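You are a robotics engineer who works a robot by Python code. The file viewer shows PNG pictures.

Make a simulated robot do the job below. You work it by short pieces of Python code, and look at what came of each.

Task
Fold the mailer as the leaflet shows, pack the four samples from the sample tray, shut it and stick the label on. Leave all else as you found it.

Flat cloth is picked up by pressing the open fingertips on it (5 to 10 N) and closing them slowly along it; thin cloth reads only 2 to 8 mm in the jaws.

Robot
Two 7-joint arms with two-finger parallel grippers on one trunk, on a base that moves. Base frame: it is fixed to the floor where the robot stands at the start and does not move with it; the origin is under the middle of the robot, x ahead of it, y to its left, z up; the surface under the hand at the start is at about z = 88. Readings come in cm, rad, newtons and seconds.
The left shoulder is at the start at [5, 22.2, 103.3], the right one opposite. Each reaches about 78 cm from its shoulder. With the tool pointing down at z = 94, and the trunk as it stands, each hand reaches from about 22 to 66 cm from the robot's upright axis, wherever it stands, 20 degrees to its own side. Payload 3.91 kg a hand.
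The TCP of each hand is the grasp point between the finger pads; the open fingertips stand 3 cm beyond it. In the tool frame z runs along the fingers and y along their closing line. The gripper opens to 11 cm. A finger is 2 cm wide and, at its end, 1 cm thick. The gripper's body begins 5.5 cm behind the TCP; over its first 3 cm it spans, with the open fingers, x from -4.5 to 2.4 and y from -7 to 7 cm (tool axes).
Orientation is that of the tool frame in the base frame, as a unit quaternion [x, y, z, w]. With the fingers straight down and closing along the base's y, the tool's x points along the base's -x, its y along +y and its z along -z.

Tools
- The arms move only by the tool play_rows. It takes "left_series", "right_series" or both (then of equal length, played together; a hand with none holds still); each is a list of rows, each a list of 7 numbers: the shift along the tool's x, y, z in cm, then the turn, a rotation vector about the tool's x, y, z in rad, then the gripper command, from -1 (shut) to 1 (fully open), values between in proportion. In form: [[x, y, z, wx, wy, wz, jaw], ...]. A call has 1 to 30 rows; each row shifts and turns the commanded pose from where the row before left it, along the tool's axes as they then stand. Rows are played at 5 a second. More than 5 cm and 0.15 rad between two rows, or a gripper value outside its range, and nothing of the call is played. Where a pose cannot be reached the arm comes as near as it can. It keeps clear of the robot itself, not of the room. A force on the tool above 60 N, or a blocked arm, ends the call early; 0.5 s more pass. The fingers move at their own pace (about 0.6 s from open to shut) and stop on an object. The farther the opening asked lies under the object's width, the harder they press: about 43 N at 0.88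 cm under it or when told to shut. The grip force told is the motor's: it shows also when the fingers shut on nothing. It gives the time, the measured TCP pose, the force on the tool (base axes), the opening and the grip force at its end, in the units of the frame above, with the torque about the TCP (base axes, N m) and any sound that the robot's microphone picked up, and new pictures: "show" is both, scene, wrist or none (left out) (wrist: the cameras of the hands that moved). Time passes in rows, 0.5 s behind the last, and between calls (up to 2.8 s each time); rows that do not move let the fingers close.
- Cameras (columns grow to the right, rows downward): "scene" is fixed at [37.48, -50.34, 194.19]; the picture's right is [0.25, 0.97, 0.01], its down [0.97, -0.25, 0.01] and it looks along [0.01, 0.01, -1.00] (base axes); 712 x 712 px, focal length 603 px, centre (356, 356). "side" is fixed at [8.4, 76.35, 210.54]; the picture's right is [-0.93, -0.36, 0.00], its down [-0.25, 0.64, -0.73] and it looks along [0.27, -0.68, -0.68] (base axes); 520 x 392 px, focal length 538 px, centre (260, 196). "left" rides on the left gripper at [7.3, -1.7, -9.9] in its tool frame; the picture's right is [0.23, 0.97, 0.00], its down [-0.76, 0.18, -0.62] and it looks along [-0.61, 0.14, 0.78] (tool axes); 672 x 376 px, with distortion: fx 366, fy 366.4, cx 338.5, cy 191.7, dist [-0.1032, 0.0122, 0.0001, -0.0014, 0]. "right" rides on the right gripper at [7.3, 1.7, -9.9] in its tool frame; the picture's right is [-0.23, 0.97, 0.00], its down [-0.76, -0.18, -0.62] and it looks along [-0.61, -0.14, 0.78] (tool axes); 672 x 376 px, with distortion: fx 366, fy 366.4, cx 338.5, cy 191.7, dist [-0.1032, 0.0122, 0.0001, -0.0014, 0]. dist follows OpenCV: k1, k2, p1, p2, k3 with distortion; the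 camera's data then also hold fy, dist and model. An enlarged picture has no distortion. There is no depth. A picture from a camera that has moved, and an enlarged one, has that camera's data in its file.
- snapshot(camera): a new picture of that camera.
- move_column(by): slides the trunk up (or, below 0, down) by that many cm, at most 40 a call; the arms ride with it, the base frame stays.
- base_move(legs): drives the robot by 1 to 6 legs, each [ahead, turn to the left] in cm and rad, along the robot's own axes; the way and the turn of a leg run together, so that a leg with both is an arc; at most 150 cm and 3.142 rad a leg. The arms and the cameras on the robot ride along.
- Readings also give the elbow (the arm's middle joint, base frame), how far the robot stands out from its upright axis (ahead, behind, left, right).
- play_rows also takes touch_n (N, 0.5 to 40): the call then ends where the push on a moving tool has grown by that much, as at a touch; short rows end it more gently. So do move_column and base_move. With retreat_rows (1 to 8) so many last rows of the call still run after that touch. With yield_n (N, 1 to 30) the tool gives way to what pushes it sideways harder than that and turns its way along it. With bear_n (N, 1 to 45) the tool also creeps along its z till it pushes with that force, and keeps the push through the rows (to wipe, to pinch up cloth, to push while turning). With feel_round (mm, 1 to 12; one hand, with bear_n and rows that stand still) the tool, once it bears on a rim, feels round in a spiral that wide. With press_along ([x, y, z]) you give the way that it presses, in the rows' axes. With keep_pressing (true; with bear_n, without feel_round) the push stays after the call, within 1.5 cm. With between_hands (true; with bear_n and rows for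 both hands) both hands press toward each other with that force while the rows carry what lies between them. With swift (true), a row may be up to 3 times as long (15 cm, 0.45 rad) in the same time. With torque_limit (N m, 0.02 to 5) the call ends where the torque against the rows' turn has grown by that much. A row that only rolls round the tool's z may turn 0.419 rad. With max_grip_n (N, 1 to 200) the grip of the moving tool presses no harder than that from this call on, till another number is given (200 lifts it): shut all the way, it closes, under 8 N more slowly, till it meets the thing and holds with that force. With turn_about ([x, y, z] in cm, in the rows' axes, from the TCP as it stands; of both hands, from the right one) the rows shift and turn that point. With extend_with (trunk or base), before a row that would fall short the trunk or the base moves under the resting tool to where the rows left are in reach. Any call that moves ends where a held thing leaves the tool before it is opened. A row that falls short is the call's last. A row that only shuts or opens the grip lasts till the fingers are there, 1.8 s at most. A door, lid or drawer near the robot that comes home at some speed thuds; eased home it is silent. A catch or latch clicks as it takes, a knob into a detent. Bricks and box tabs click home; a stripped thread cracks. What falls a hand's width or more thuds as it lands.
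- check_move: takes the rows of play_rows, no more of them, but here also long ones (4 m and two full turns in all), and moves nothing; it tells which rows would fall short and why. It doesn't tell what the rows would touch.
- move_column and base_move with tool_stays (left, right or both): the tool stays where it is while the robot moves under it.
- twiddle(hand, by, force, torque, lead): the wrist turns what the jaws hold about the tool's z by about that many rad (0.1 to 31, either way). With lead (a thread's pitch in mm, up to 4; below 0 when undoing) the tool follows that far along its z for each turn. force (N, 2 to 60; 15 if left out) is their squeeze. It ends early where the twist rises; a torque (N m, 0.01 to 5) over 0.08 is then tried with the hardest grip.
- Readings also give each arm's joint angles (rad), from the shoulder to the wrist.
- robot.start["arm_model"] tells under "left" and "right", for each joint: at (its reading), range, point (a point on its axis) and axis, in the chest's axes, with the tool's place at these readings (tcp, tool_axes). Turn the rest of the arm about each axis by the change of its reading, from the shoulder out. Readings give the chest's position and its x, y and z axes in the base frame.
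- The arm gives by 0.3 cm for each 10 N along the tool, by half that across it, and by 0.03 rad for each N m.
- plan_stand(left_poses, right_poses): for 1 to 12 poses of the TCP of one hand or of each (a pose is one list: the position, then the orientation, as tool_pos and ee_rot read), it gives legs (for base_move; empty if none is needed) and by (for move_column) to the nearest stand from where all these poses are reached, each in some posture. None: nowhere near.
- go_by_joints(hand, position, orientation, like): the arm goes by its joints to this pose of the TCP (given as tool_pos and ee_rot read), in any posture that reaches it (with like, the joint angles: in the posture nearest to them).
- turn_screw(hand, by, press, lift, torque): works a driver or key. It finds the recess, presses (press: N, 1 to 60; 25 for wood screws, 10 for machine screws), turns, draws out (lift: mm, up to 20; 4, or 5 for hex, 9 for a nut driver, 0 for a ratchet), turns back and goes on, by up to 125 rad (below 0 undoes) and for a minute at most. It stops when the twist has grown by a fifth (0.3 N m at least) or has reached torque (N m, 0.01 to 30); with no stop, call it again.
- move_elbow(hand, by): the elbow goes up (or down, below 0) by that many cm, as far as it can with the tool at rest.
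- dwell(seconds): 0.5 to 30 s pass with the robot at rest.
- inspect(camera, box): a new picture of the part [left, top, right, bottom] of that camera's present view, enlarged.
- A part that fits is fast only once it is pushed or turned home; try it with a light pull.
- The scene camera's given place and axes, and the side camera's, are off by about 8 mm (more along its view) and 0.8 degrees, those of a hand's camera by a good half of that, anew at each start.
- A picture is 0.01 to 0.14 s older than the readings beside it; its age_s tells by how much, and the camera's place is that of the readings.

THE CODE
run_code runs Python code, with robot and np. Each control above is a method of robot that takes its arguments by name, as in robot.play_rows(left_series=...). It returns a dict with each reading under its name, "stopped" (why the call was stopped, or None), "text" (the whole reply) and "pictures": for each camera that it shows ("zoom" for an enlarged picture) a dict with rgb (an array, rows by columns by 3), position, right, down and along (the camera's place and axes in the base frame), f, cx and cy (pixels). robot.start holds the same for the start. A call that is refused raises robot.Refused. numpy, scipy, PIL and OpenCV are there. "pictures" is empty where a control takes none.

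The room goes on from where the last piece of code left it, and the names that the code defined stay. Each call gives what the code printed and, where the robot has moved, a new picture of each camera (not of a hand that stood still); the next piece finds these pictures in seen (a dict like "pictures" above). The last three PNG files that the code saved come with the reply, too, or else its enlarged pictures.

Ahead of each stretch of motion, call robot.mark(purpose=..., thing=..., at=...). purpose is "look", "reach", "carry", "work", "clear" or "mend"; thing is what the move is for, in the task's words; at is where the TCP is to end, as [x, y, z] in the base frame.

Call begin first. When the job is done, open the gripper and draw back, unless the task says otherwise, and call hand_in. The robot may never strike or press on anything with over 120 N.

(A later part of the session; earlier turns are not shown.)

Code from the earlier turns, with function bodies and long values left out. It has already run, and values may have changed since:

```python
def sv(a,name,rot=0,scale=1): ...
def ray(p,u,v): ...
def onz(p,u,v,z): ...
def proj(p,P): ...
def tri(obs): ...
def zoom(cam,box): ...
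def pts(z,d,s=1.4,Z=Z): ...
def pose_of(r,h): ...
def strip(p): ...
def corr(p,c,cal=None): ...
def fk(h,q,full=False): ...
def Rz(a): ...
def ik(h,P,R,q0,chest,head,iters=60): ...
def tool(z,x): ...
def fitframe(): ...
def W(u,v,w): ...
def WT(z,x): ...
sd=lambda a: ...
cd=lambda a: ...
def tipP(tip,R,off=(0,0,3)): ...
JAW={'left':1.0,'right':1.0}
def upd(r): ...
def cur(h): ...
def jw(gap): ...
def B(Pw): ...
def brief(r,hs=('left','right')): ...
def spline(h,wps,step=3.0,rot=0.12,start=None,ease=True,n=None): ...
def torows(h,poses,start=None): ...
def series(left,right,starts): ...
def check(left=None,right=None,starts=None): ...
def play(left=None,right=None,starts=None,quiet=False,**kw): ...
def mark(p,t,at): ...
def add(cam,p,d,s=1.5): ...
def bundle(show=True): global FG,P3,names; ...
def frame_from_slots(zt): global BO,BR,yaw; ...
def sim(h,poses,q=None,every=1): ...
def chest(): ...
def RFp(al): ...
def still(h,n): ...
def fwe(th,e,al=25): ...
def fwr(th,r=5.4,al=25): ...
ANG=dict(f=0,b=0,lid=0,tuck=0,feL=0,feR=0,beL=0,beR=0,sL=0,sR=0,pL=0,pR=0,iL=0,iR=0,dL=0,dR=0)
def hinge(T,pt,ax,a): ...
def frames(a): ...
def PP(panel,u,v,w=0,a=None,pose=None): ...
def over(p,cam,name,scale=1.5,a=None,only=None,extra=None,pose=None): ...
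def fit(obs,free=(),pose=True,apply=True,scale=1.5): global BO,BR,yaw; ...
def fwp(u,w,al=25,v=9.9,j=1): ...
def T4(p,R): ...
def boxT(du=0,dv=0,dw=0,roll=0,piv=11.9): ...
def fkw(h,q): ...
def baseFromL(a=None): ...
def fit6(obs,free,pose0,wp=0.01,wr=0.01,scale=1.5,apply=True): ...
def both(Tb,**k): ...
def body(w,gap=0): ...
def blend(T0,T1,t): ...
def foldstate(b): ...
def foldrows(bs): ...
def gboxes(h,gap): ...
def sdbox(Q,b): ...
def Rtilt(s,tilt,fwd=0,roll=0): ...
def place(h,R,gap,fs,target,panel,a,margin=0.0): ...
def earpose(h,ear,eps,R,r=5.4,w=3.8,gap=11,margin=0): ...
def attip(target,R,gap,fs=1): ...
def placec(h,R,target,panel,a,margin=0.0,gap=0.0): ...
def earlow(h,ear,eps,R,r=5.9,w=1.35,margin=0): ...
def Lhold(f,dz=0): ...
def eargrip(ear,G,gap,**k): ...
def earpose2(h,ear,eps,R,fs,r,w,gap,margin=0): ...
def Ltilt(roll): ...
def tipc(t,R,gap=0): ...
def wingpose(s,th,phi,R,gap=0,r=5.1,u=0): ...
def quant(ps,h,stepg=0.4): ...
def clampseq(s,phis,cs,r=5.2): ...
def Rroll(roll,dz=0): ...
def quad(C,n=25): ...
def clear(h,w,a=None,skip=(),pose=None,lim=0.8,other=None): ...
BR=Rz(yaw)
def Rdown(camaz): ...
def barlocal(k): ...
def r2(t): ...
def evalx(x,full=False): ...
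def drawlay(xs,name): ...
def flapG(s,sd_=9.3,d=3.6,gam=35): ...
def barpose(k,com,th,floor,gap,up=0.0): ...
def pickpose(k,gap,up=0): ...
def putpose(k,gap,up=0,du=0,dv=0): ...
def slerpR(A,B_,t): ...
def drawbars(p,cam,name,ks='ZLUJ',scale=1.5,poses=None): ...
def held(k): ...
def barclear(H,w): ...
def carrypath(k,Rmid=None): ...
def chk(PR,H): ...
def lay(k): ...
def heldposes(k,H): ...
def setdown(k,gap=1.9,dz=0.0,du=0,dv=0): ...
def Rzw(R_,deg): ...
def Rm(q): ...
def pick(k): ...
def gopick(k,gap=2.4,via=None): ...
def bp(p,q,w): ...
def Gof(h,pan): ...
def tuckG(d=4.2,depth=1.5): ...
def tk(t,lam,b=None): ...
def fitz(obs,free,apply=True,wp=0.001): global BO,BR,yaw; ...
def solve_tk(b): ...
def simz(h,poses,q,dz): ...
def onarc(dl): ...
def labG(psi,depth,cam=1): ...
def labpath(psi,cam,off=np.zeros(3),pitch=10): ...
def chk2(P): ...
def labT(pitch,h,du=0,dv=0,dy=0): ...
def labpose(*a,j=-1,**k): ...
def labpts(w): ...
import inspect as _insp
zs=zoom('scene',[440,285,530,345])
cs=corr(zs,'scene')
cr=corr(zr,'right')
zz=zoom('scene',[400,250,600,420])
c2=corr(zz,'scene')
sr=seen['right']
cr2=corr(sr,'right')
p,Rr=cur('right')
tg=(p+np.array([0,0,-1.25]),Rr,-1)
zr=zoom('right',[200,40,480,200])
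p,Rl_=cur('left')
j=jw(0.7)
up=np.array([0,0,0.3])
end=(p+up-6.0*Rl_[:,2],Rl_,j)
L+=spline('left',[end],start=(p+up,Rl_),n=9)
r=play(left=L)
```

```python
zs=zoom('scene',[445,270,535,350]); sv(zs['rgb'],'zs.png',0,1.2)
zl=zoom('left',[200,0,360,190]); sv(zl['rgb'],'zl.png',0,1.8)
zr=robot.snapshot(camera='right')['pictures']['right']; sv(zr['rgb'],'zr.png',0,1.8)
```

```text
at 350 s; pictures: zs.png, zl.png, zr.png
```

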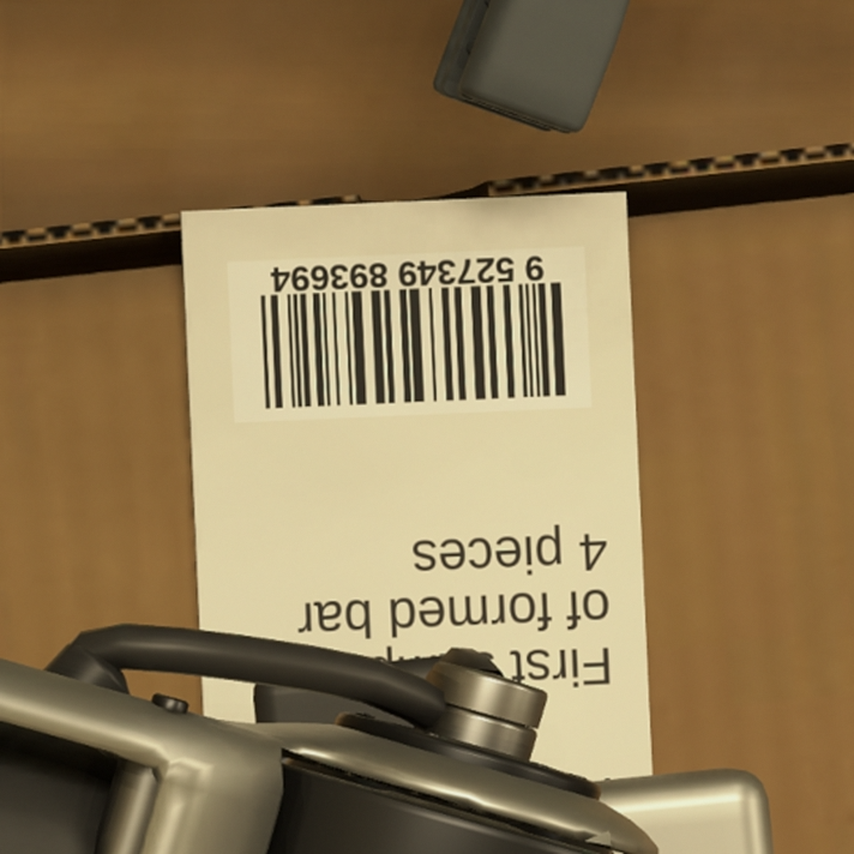

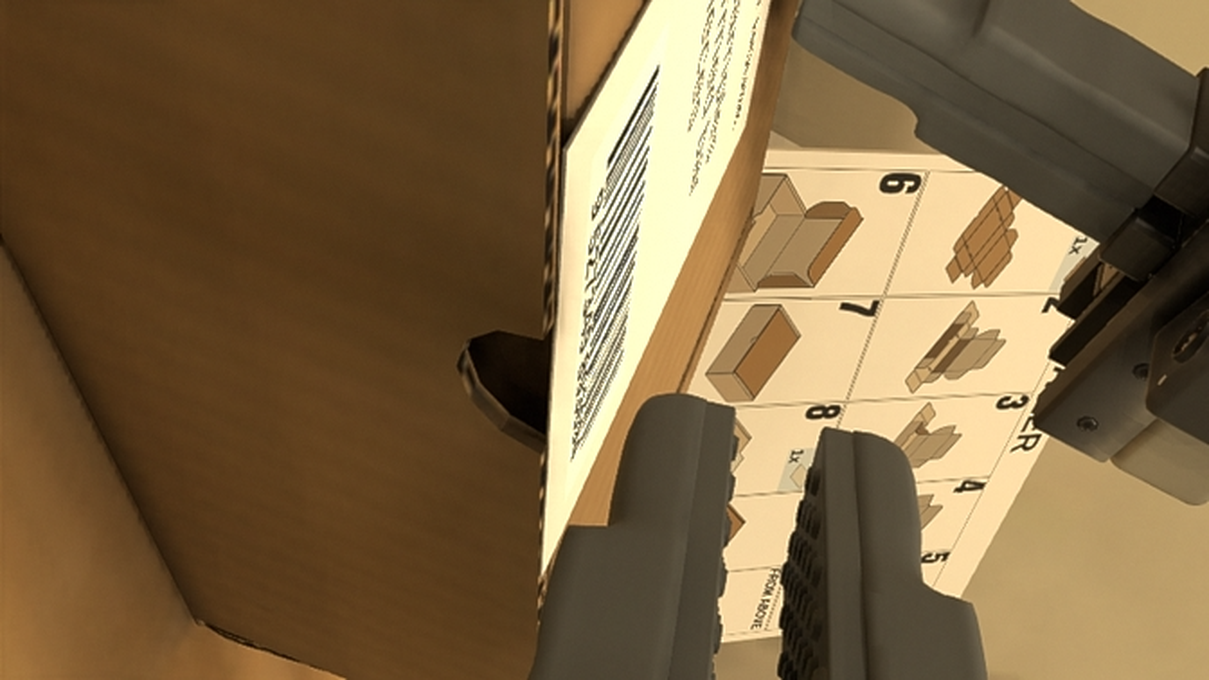

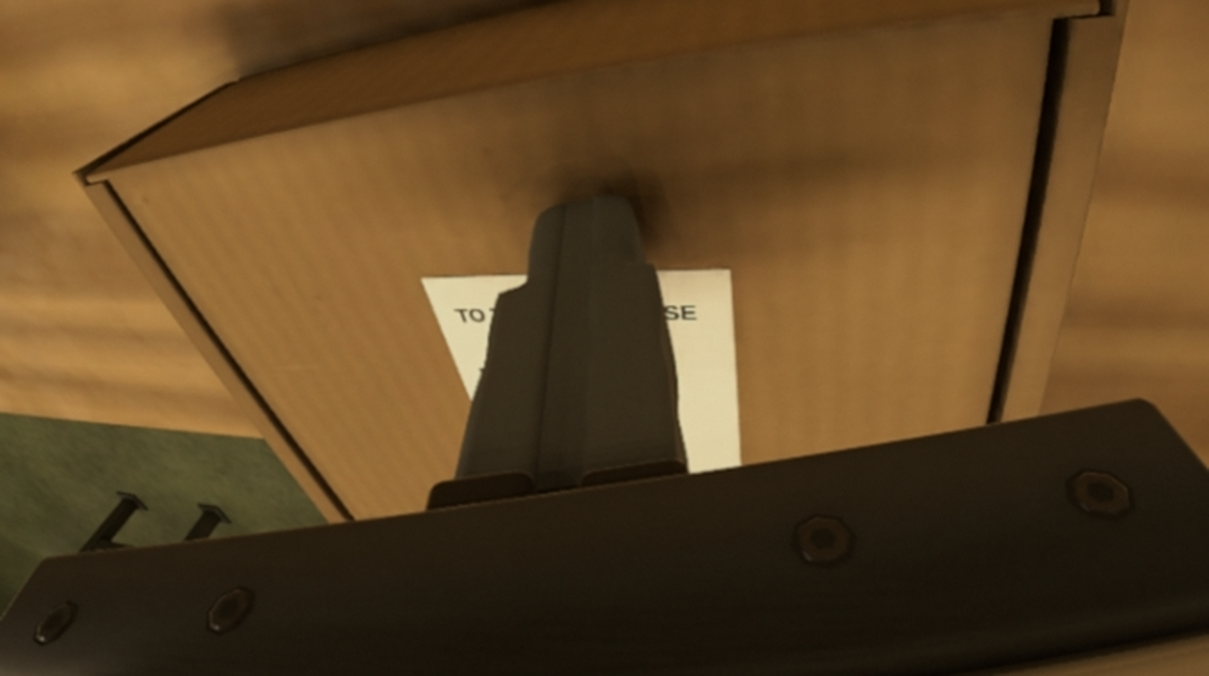

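```python
cs=corr(zs,'scene'); cr=corr(zr,'right'); cl=corr(zl,'left')
for q in ((181,211),(626,192)): print('near',B(onz(cs,q[0]/1.2,q[1]/1.2,88.5+7.4)))
for q in ((202,690),(651,770)): print('side',B(onz(cs,q[0]/1.2,q[1]/1.2,88.5+7.35)))
for q in ((421,278),(730,269)): print('far',B(onz(cr,q[0]/1.8,q[1]/1.8,88.5+7.3)))
for q in ((0,232),(170,217),(500,183),(850,146)): print('wall outer',B(onz(cs,q[0]/1.2,q[1]/1.2,88.5+7.3)))
for q in ((0,247),(170,232),(640,182),(850,160)): print('wall inner',B(onz(cs,q[0]/1.2,q[1]/1.2,88.5+7.3)))
for q in ((0,283),(180,265),(630,215),(850,193)): print('lid edge',B(onz(cs,q[0]/1.2,q[1]/1.2,88.5+7.2)))
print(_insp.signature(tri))
z2=zoom('left',[255,20,285,150]); sv(z2['rgb'],'z2.png',0,1.8)
z3=zoom('side',[295,222,330,250]); sv(z3['rgb'],'z3.png',0,1.8)
```

```text
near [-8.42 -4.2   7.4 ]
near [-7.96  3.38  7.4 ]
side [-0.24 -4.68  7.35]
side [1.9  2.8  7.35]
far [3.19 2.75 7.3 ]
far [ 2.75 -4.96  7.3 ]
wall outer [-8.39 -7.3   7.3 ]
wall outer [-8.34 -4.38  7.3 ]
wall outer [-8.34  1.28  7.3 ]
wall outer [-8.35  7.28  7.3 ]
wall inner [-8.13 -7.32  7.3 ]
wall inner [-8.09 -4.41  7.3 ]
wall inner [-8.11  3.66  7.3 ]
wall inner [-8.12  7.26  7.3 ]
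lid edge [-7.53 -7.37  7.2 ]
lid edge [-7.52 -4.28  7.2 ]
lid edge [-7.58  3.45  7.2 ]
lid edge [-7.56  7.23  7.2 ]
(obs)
at 350 s; pictures: z2.png, z3.png
```

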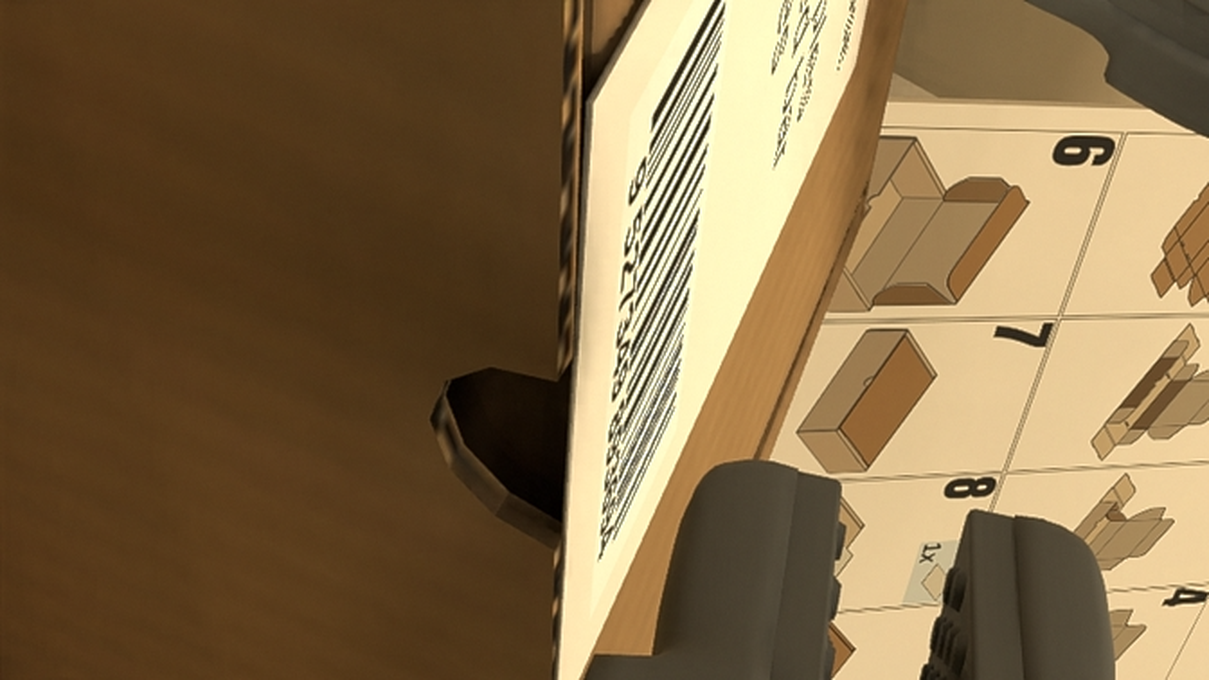

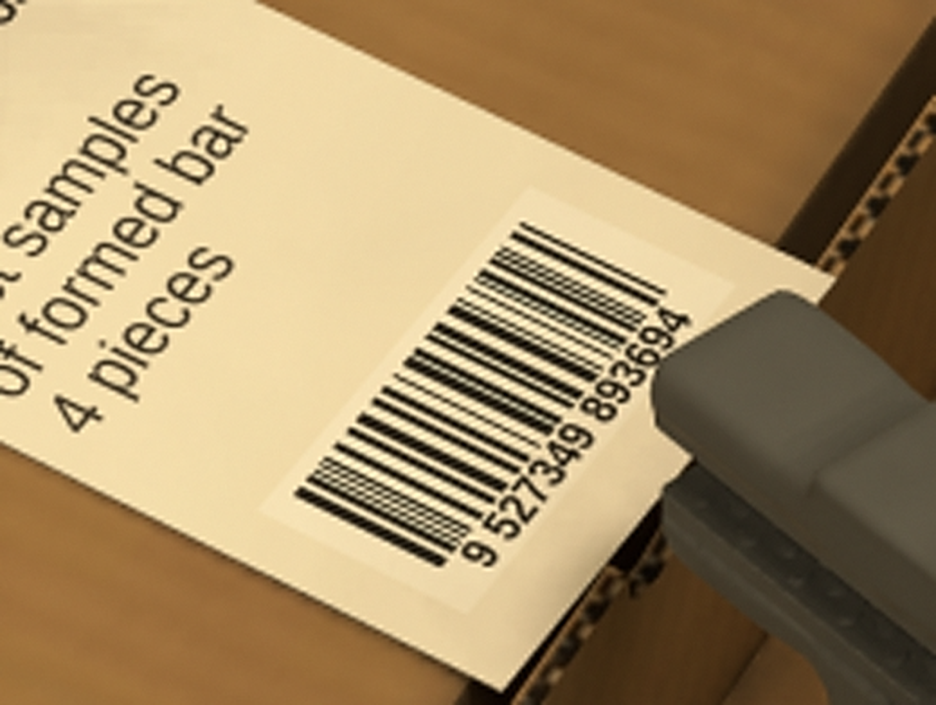

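```python
ya=np.radians(-3.4)
Re=WT([0,0,-1],[np.cos(ya),np.sin(ya),0])
p,Rr=cur('right')
wps=[(p+np.array([0,0,1.0])+BR@np.array([-0.8,0.1,0]),slerpR(Rr,Re,0.15),jw(1.0)),
     tipc((-2.5,-0.9,9.4),slerpR(Rr,Re,0.85),8.0),
     tipc((-6.2,-0.53,8.0),Re,9.3)]
Rp=spline('right',wps,step=2.2)
check(right=Rp+[tipc((-6.2,-0.53,6.8),Re,9.3),tipc((-3.7,-1.9,7.0),WT([0,0,-1],[1,0,0]),7.5)])
for w in Rp:
    g=(w[2]+1)*5.5
    tips=[B(w[0]+2.8*w[1][:,2]+s*(g/2+0.5)*w[1][:,1]) for s in(-1,1)]
    print(np.round(tips,2).tolist(), clear('right',w,ANG,skip=('label',),other=(*cur('left'),JAW['left'])))
```

```text
9 rows; every row is in reach
[[3.61, -1.42, 8.95], [3.59, -3.28, 8.62]] []
[[2.3, -0.29, 9.34], [2.22, -3.94, 8.83]] []
[[0.44, 1.34, 9.57], [0.25, -4.48, 9.02]] []
[[-1.57, 3.04, 9.59], [-1.94, -5.08, 9.2]] []
[[-3.35, 3.95, 9.33], [-3.85, -5.42, 9.13]] []
[[-4.86, 4.37, 8.63], [-5.42, -5.54, 8.54]] []
[[-5.89, 4.61, 8.0], [-6.51, -5.67, 8.0]] []
at 350 s; pictures: scene, side
```

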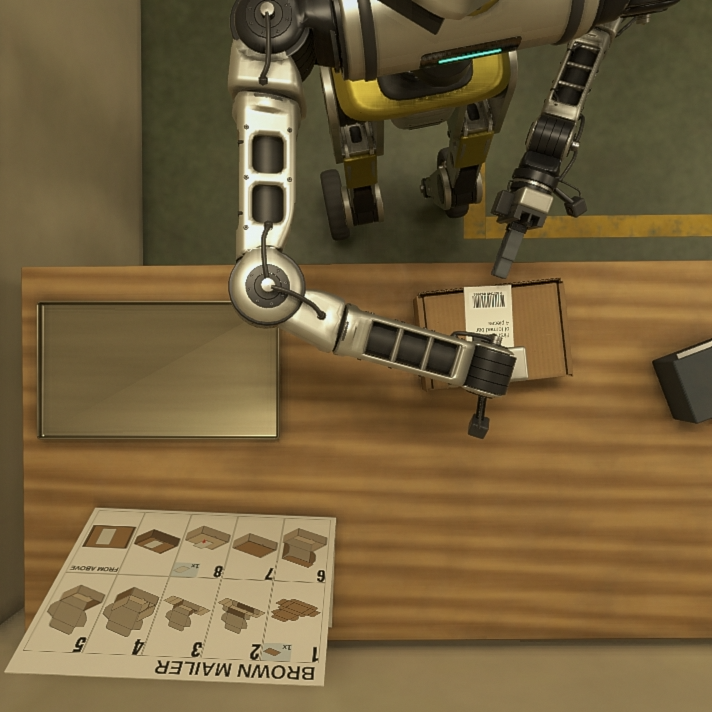

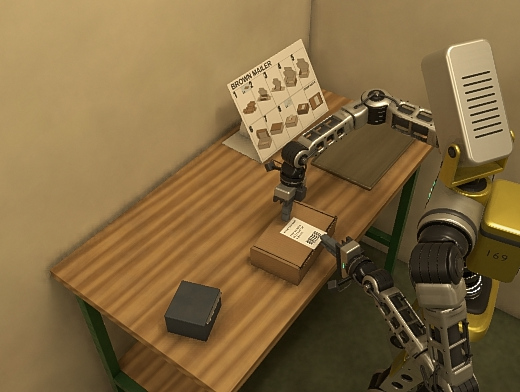

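```python
Rp=spline('right',wps,step=1.7)
mark('mend','label',Rp[-1][0])
r=play(right=Rp)
brief(r,['left'])
zl=robot.snapshot(camera='left')['pictures']['left']; sv(zl['rgb'],'zl.png',0,1.8)
z3=zoom('side',[275,205,345,262]); sv(z3['rgb'],'z3.png',0,1.8)
```

```text
t 352.6 stopped: None
  right tcp [ 33.91 -26.87  99.26] tip(box) [-6.3  -0.27  7.76] z [ 0. -0. -1.] F(box) [-0.46 -0.28 -0.3 ] gap 9.3 gf 0.1 q [ 1.69  0.14 -1.82  1.68 -1.48  1.33  1.64]
  > right joints allow a turn about the tool's z of: [1.396, -4.538]
t 352.6 stopped: None
  left tcp [ 28.64 -23.65  98.75] tip(box) [-9.33  0.81  9.82] z [ 0.89 -0.43 -0.14] F(box) [-0.04 -0.41 -0.6 ] gap 0.82 gf 0.1 q [-0.48  0.35 -0.5   2.4  -0.18 -0.4  -1.29]
  > right joints allow a turn about the tool's z of: [1.396, -4.538]
at 353 s; pictures: scene, right, side, zl.png, z3.png
```

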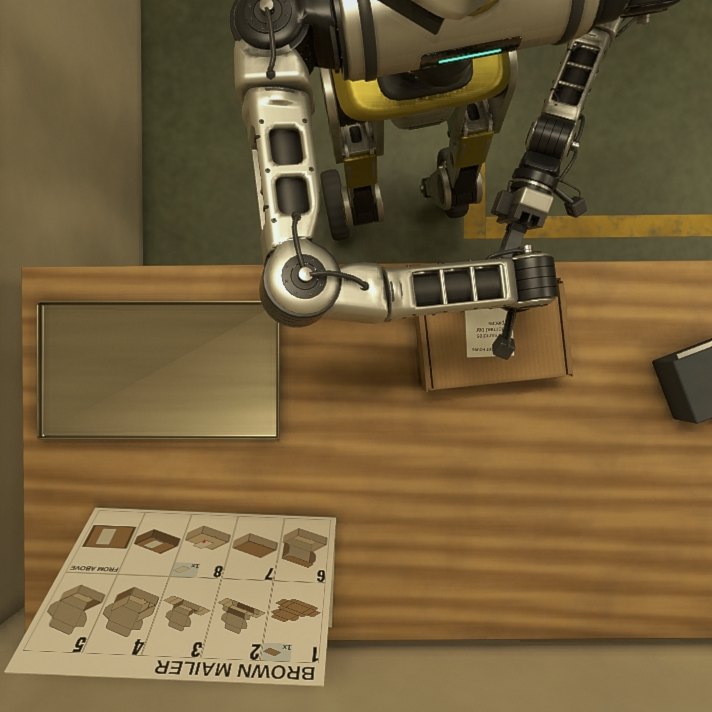

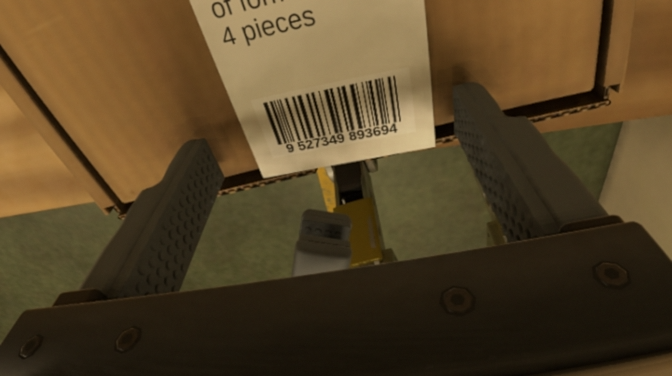

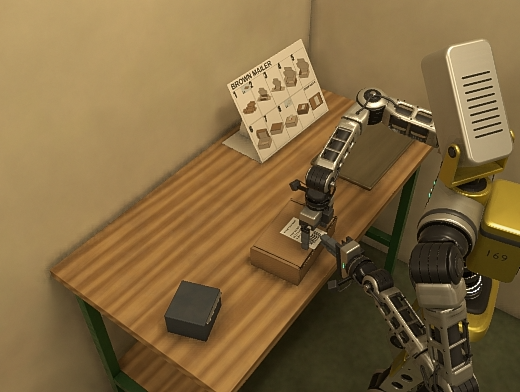

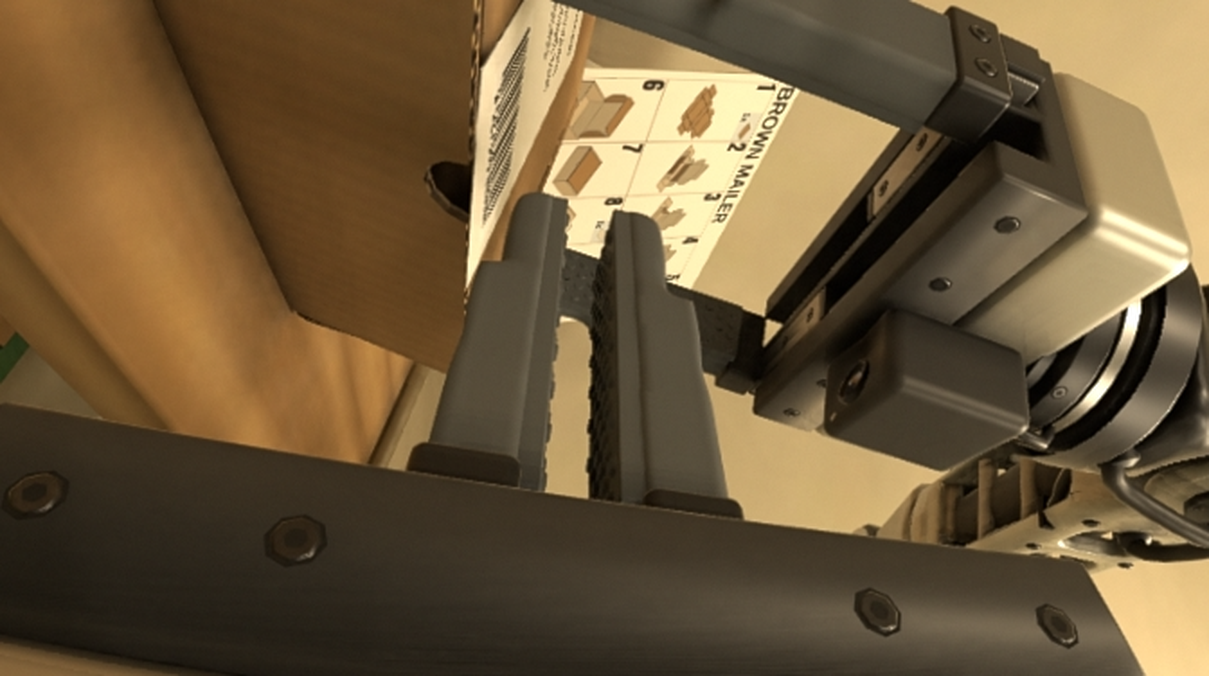

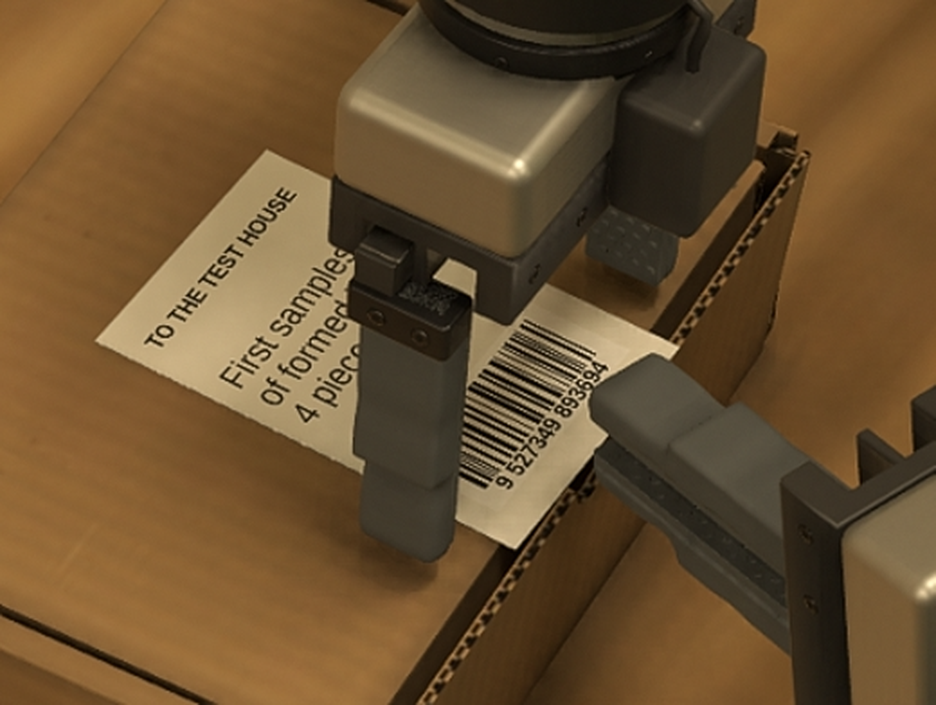

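```python
zr=zoom('right',[160,40,520,240]); sv(zr['rgb'],'zr.png',0,1.8)
cr=corr(seen['right'],'right')
p,Rr=cur('right')
for q in ((263,178),(436,146),(190,1),(424,1)):
    X=onz(cr,q[0],q[1],88.5+7.35); print(B(X), Rr.T@(X-p))
print((BR.T@Rr).round(4))
```

```text
[-8.2   3.52  7.35] [-2.11 -3.67  3.39]
[-8.61 -4.12  7.35] [-2.09  3.97  3.42]
[-0.69  3.07  7.35] [ 5.42 -3.64  3.4 ]
[-2.85 -4.43  7.35] [3.67 3.97 3.43]
[[ 1.   -0.06  0.  ]
 [-0.06 -1.   -0.  ]
 [ 0.    0.   -1.  ]]
at 353 s; pictures: zr.png
```

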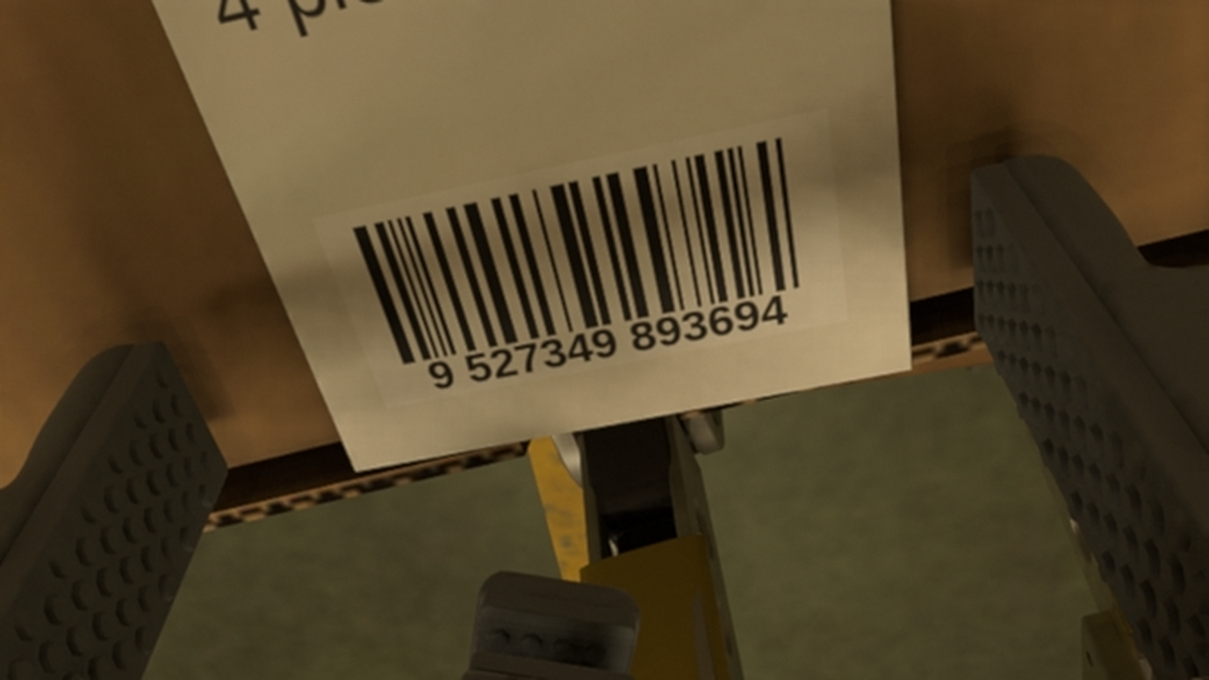

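```python
p,Rr=cur('right')
tg=(p+0.15*Rr[:,1]+np.array([0,0,-1.25]),Re,jw(8.8))
mark('mend','label',p+np.array([0,0,-0.85]))
Rp=spline('right',[tg],n=8,ease=False); Rp=[(a,b,jw(8.8)) for a,b,c in Rp]
r=play(right=Rp,touch_n=3.0)
print(BR.T@np.array(r['right_ft_torque']))
zr=zoom('right',[160,40,520,240]); sv(zr['rgb'],'zr.png',0,1.8)
zl=zoom('left',[200,0,360,190]); sv(zl['rgb'],'zl.png',0,1.8)
z3=zoom('side',[285,215,335,255]); sv(z3['rgb'],'z3.png',0,1.8)
```

```text
t 355.0 stopped: stopped in row 8 (right hand): the force on the tool changed by as much as was asked; the commanded pose now lies on the row's line, as far along as the tool got
  right tcp [ 33.89 -27.03  98.2 ] tip(box) [-6.29 -0.41  6.7 ] z [ 0.  0. -1.] F(box) [-0.43 -0.47 -0.3 ] gap 8.78 gf 0.0 q [ 1.67  0.15 -1.84  1.68 -1.5   1.31  1.65]
  > right joints allow a turn about the tool's z of: [1.396, -4.538]
  > stopped in row 8 (right hand): the force on the tool changed by as much as was asked; the commanded pose now lies on the row's line, as far along as the tool got
[-0.03 -0.    0.  ]
at 355 s; pictures: scene, right, side, zr.png, zl.png, z3.png
```

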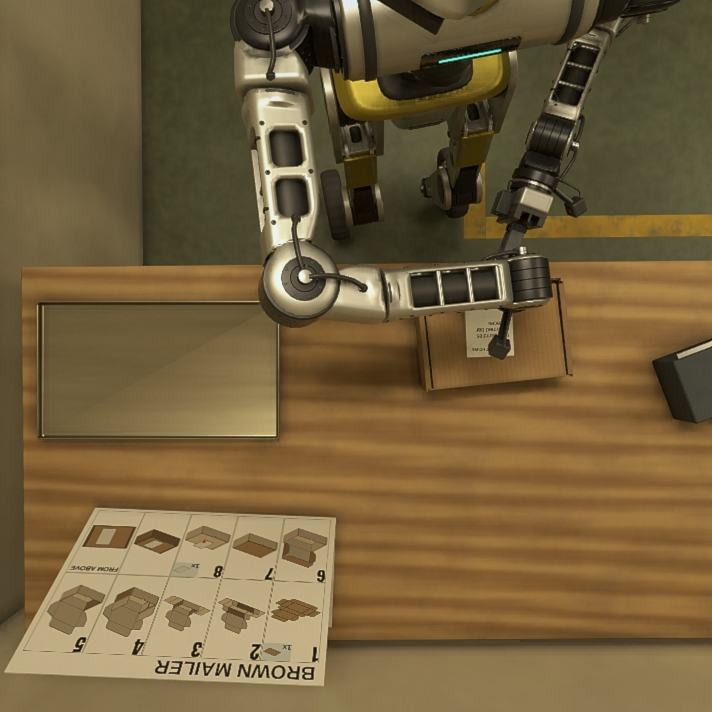

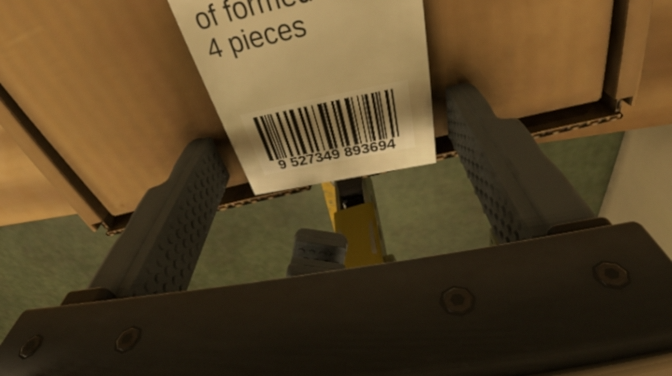

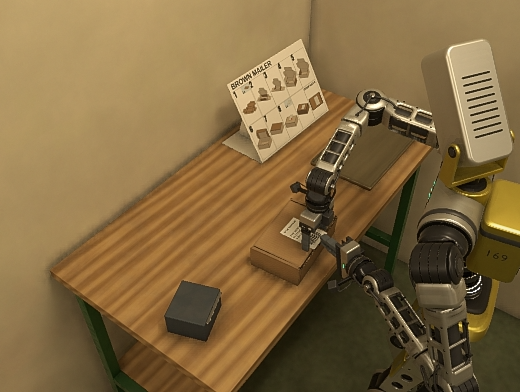

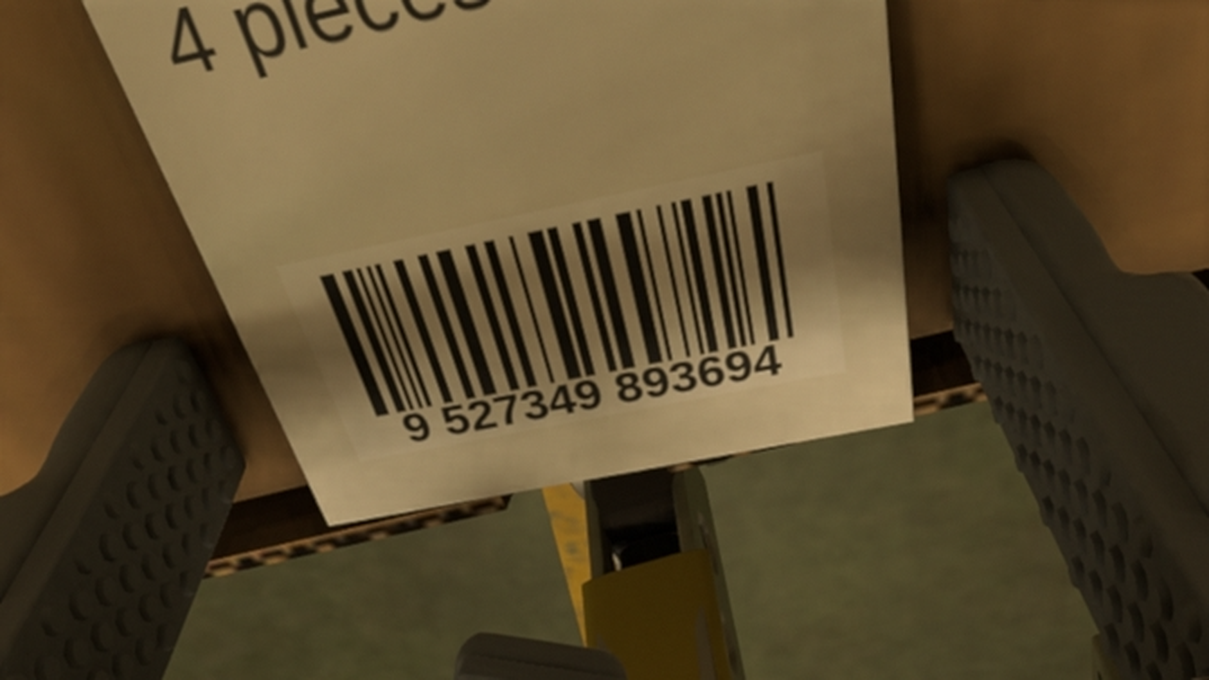

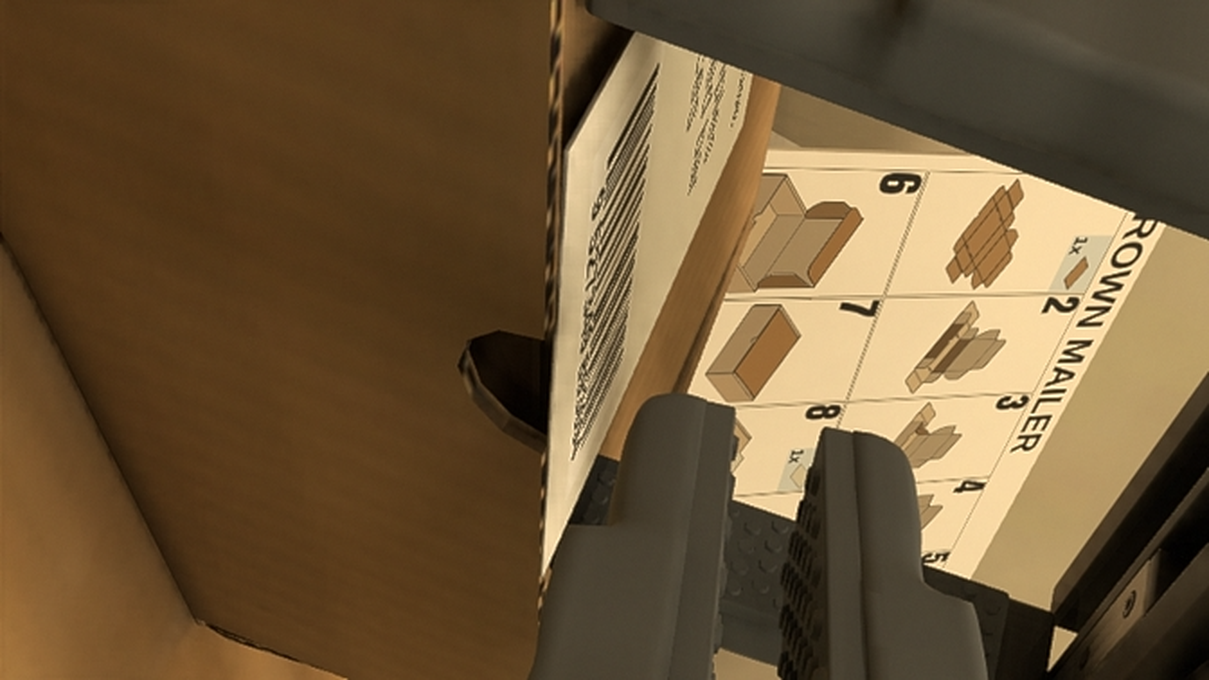

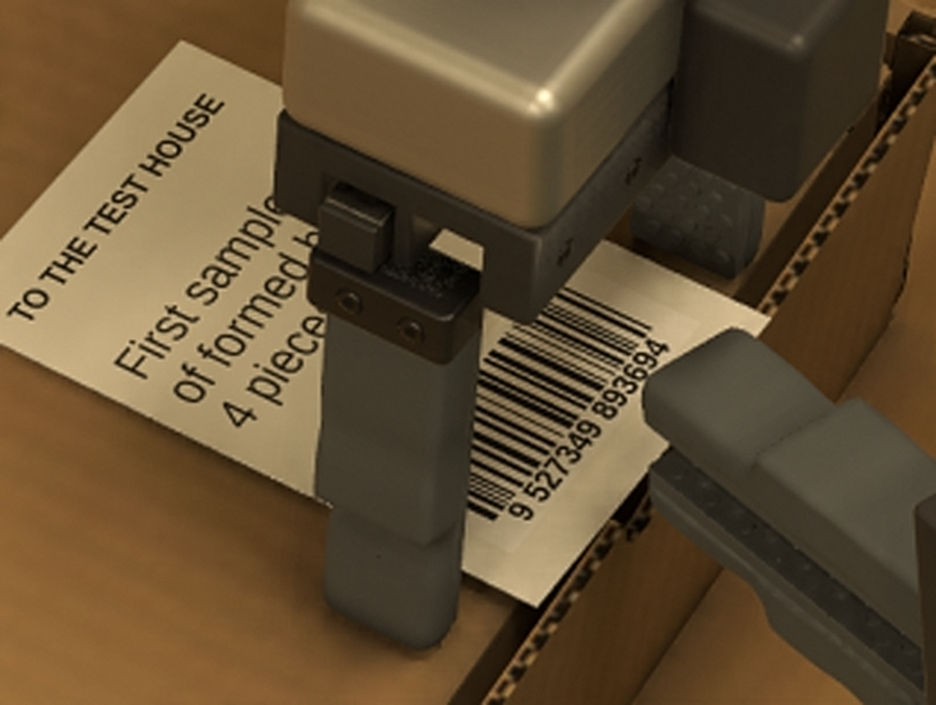

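```python
p,Rr=cur('right')
mark('mend','label',p)
rows=[[0,0,-0.03,0,0,0,jw(8.2)],[0,0,0,0,0,0,jw(7.7)],[0,0,0,0,0,0,jw(7.2)],[0,0,0,0,0,0,jw(7.0)],[0,0,0,0,0,0,jw(7.0)]]
r=upd(robot.play_rows(right_series=rows,max_grip_n=4)); JAW['right']=jw(7.0); brief(r,['right'])
zr=zoom('right',[160,40,520,240]); sv(zr['rgb'],'zr.png',0,1.8)
z3=zoom('side',[285,215,335,255]); sv(z3['rgb'],'z3.png',0,1.8)
```

```text
t 356.5 stopped: None
  right tcp [ 33.9  -27.05  98.21] tip(box) [-6.27 -0.43  6.71] z [ 0.  0. -1.] F(box) [-0.82  0.07  0.7 ] gap 7.55 gf 5.3 q [ 1.67  0.15 -1.84  1.68 -1.5   1.31  1.65]
  > right joints allow a turn about the tool's z of: [1.396, -4.538]
at 357 s; pictures: scene, right, side, zr.png, z3.png
```

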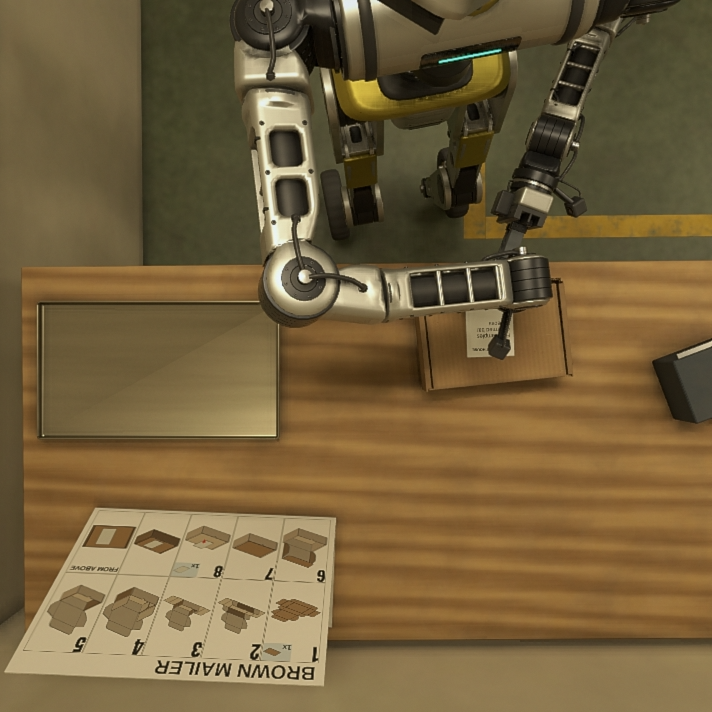

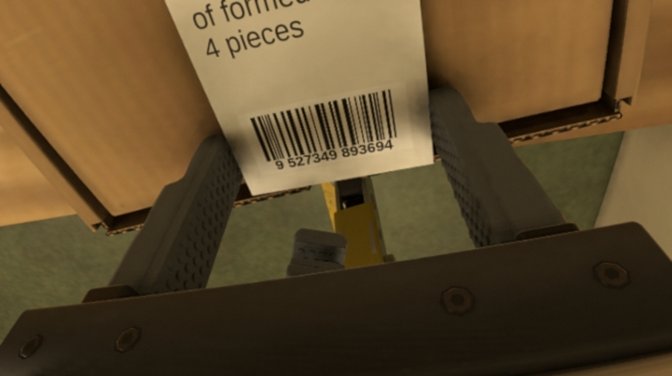

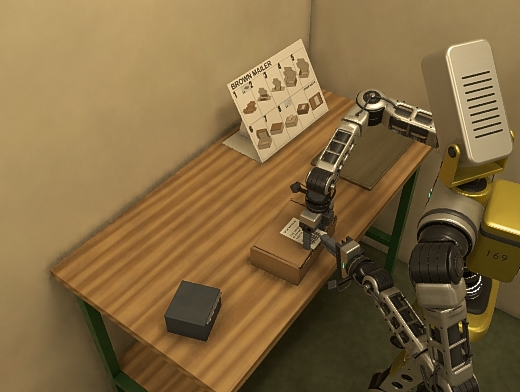

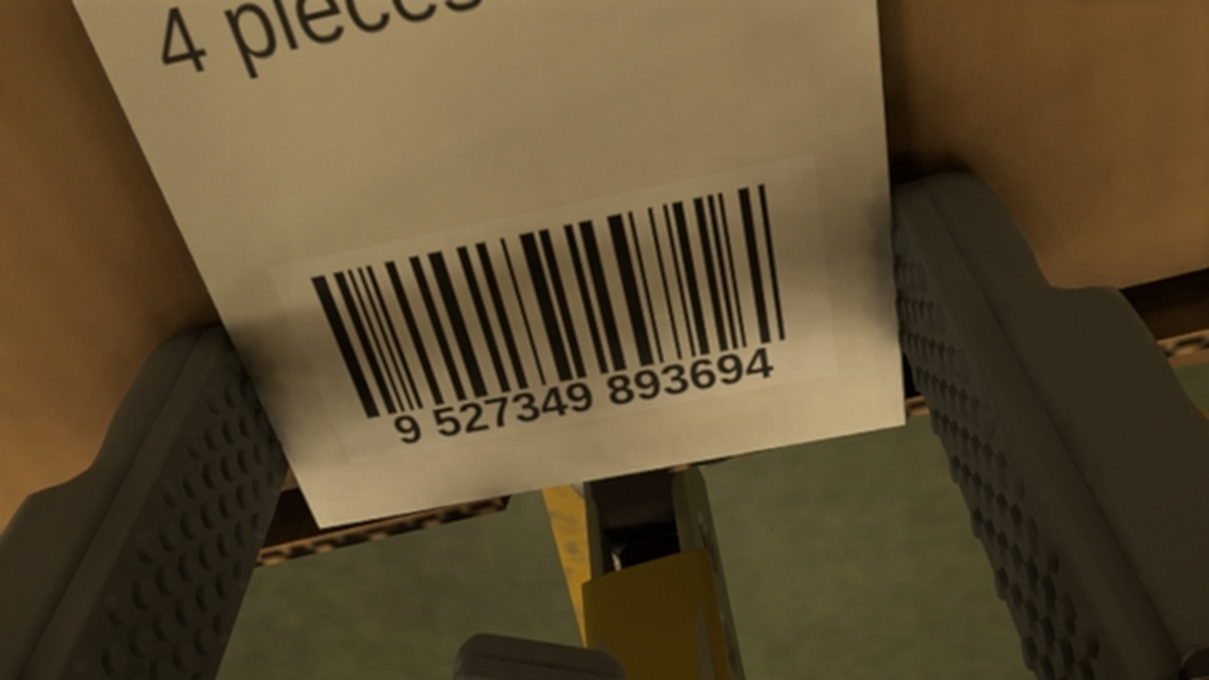

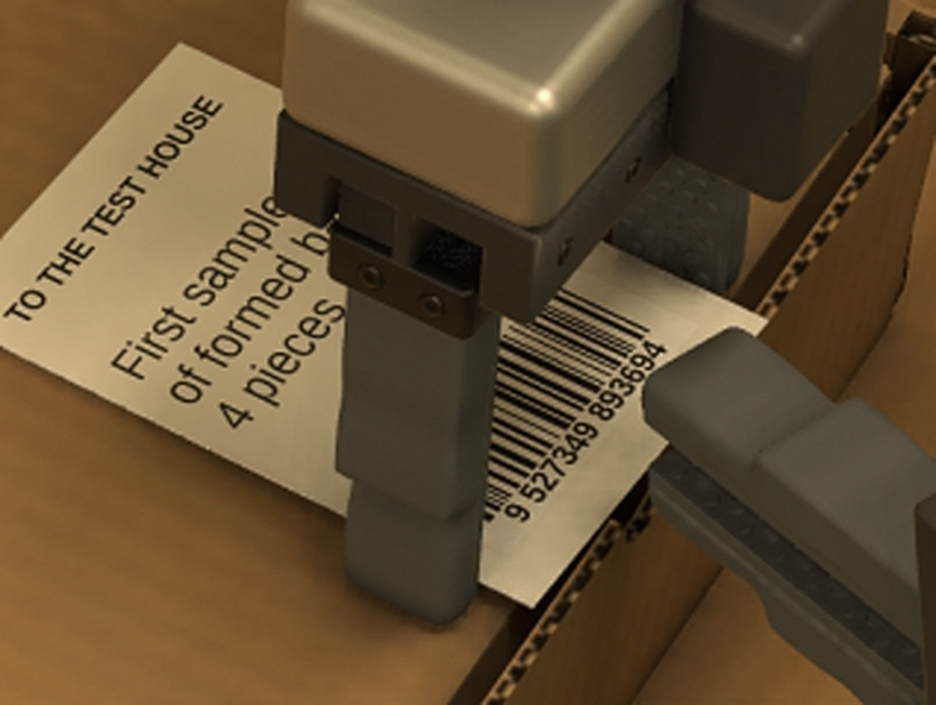

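```python
Rq=WT([0,0,-1],[1,0,0]); j=jw(7.0)
p,Rr=cur('right')
wps=[(p+np.array([0,0,0.35])+BR@np.array([0.15,-0.08,0]),Rr,j),
     tipc((-4.1,-1.8,7.35),slerpR(Rr,Rq,0.9),7.0),
     tipc((-3.75,-2.03,7.15),Rq,7.0)]
Rp=spline('right',wps,step=0.7)
mark('mend','label',Rp[-1][0])
r=play(right=Rp)
zs=zoom('scene',[400,250,600,420]); sv(zs['rgb'],'zs.png',0,1.2)
z3=zoom('side',[265,200,345,265]); sv(z3['rgb'],'z3.png',0,1.8)
```

```text
t 358.3 stopped: None
  right tcp [ 36.31 -29.04  98.54] tip(box) [-3.58 -2.01  7.04] z [ 0.  0. -1.] F(box) [ 0.38 -0.45  0.9 ] gap 7.56 gf 5.5 q [ 1.67  0.2  -1.83  1.64 -1.49  1.32  1.49]
  > right joints allow a turn about the tool's z of: [1.571, -4.363]
at 358 s; pictures: scene, right, side, zs.png, z3.png
```

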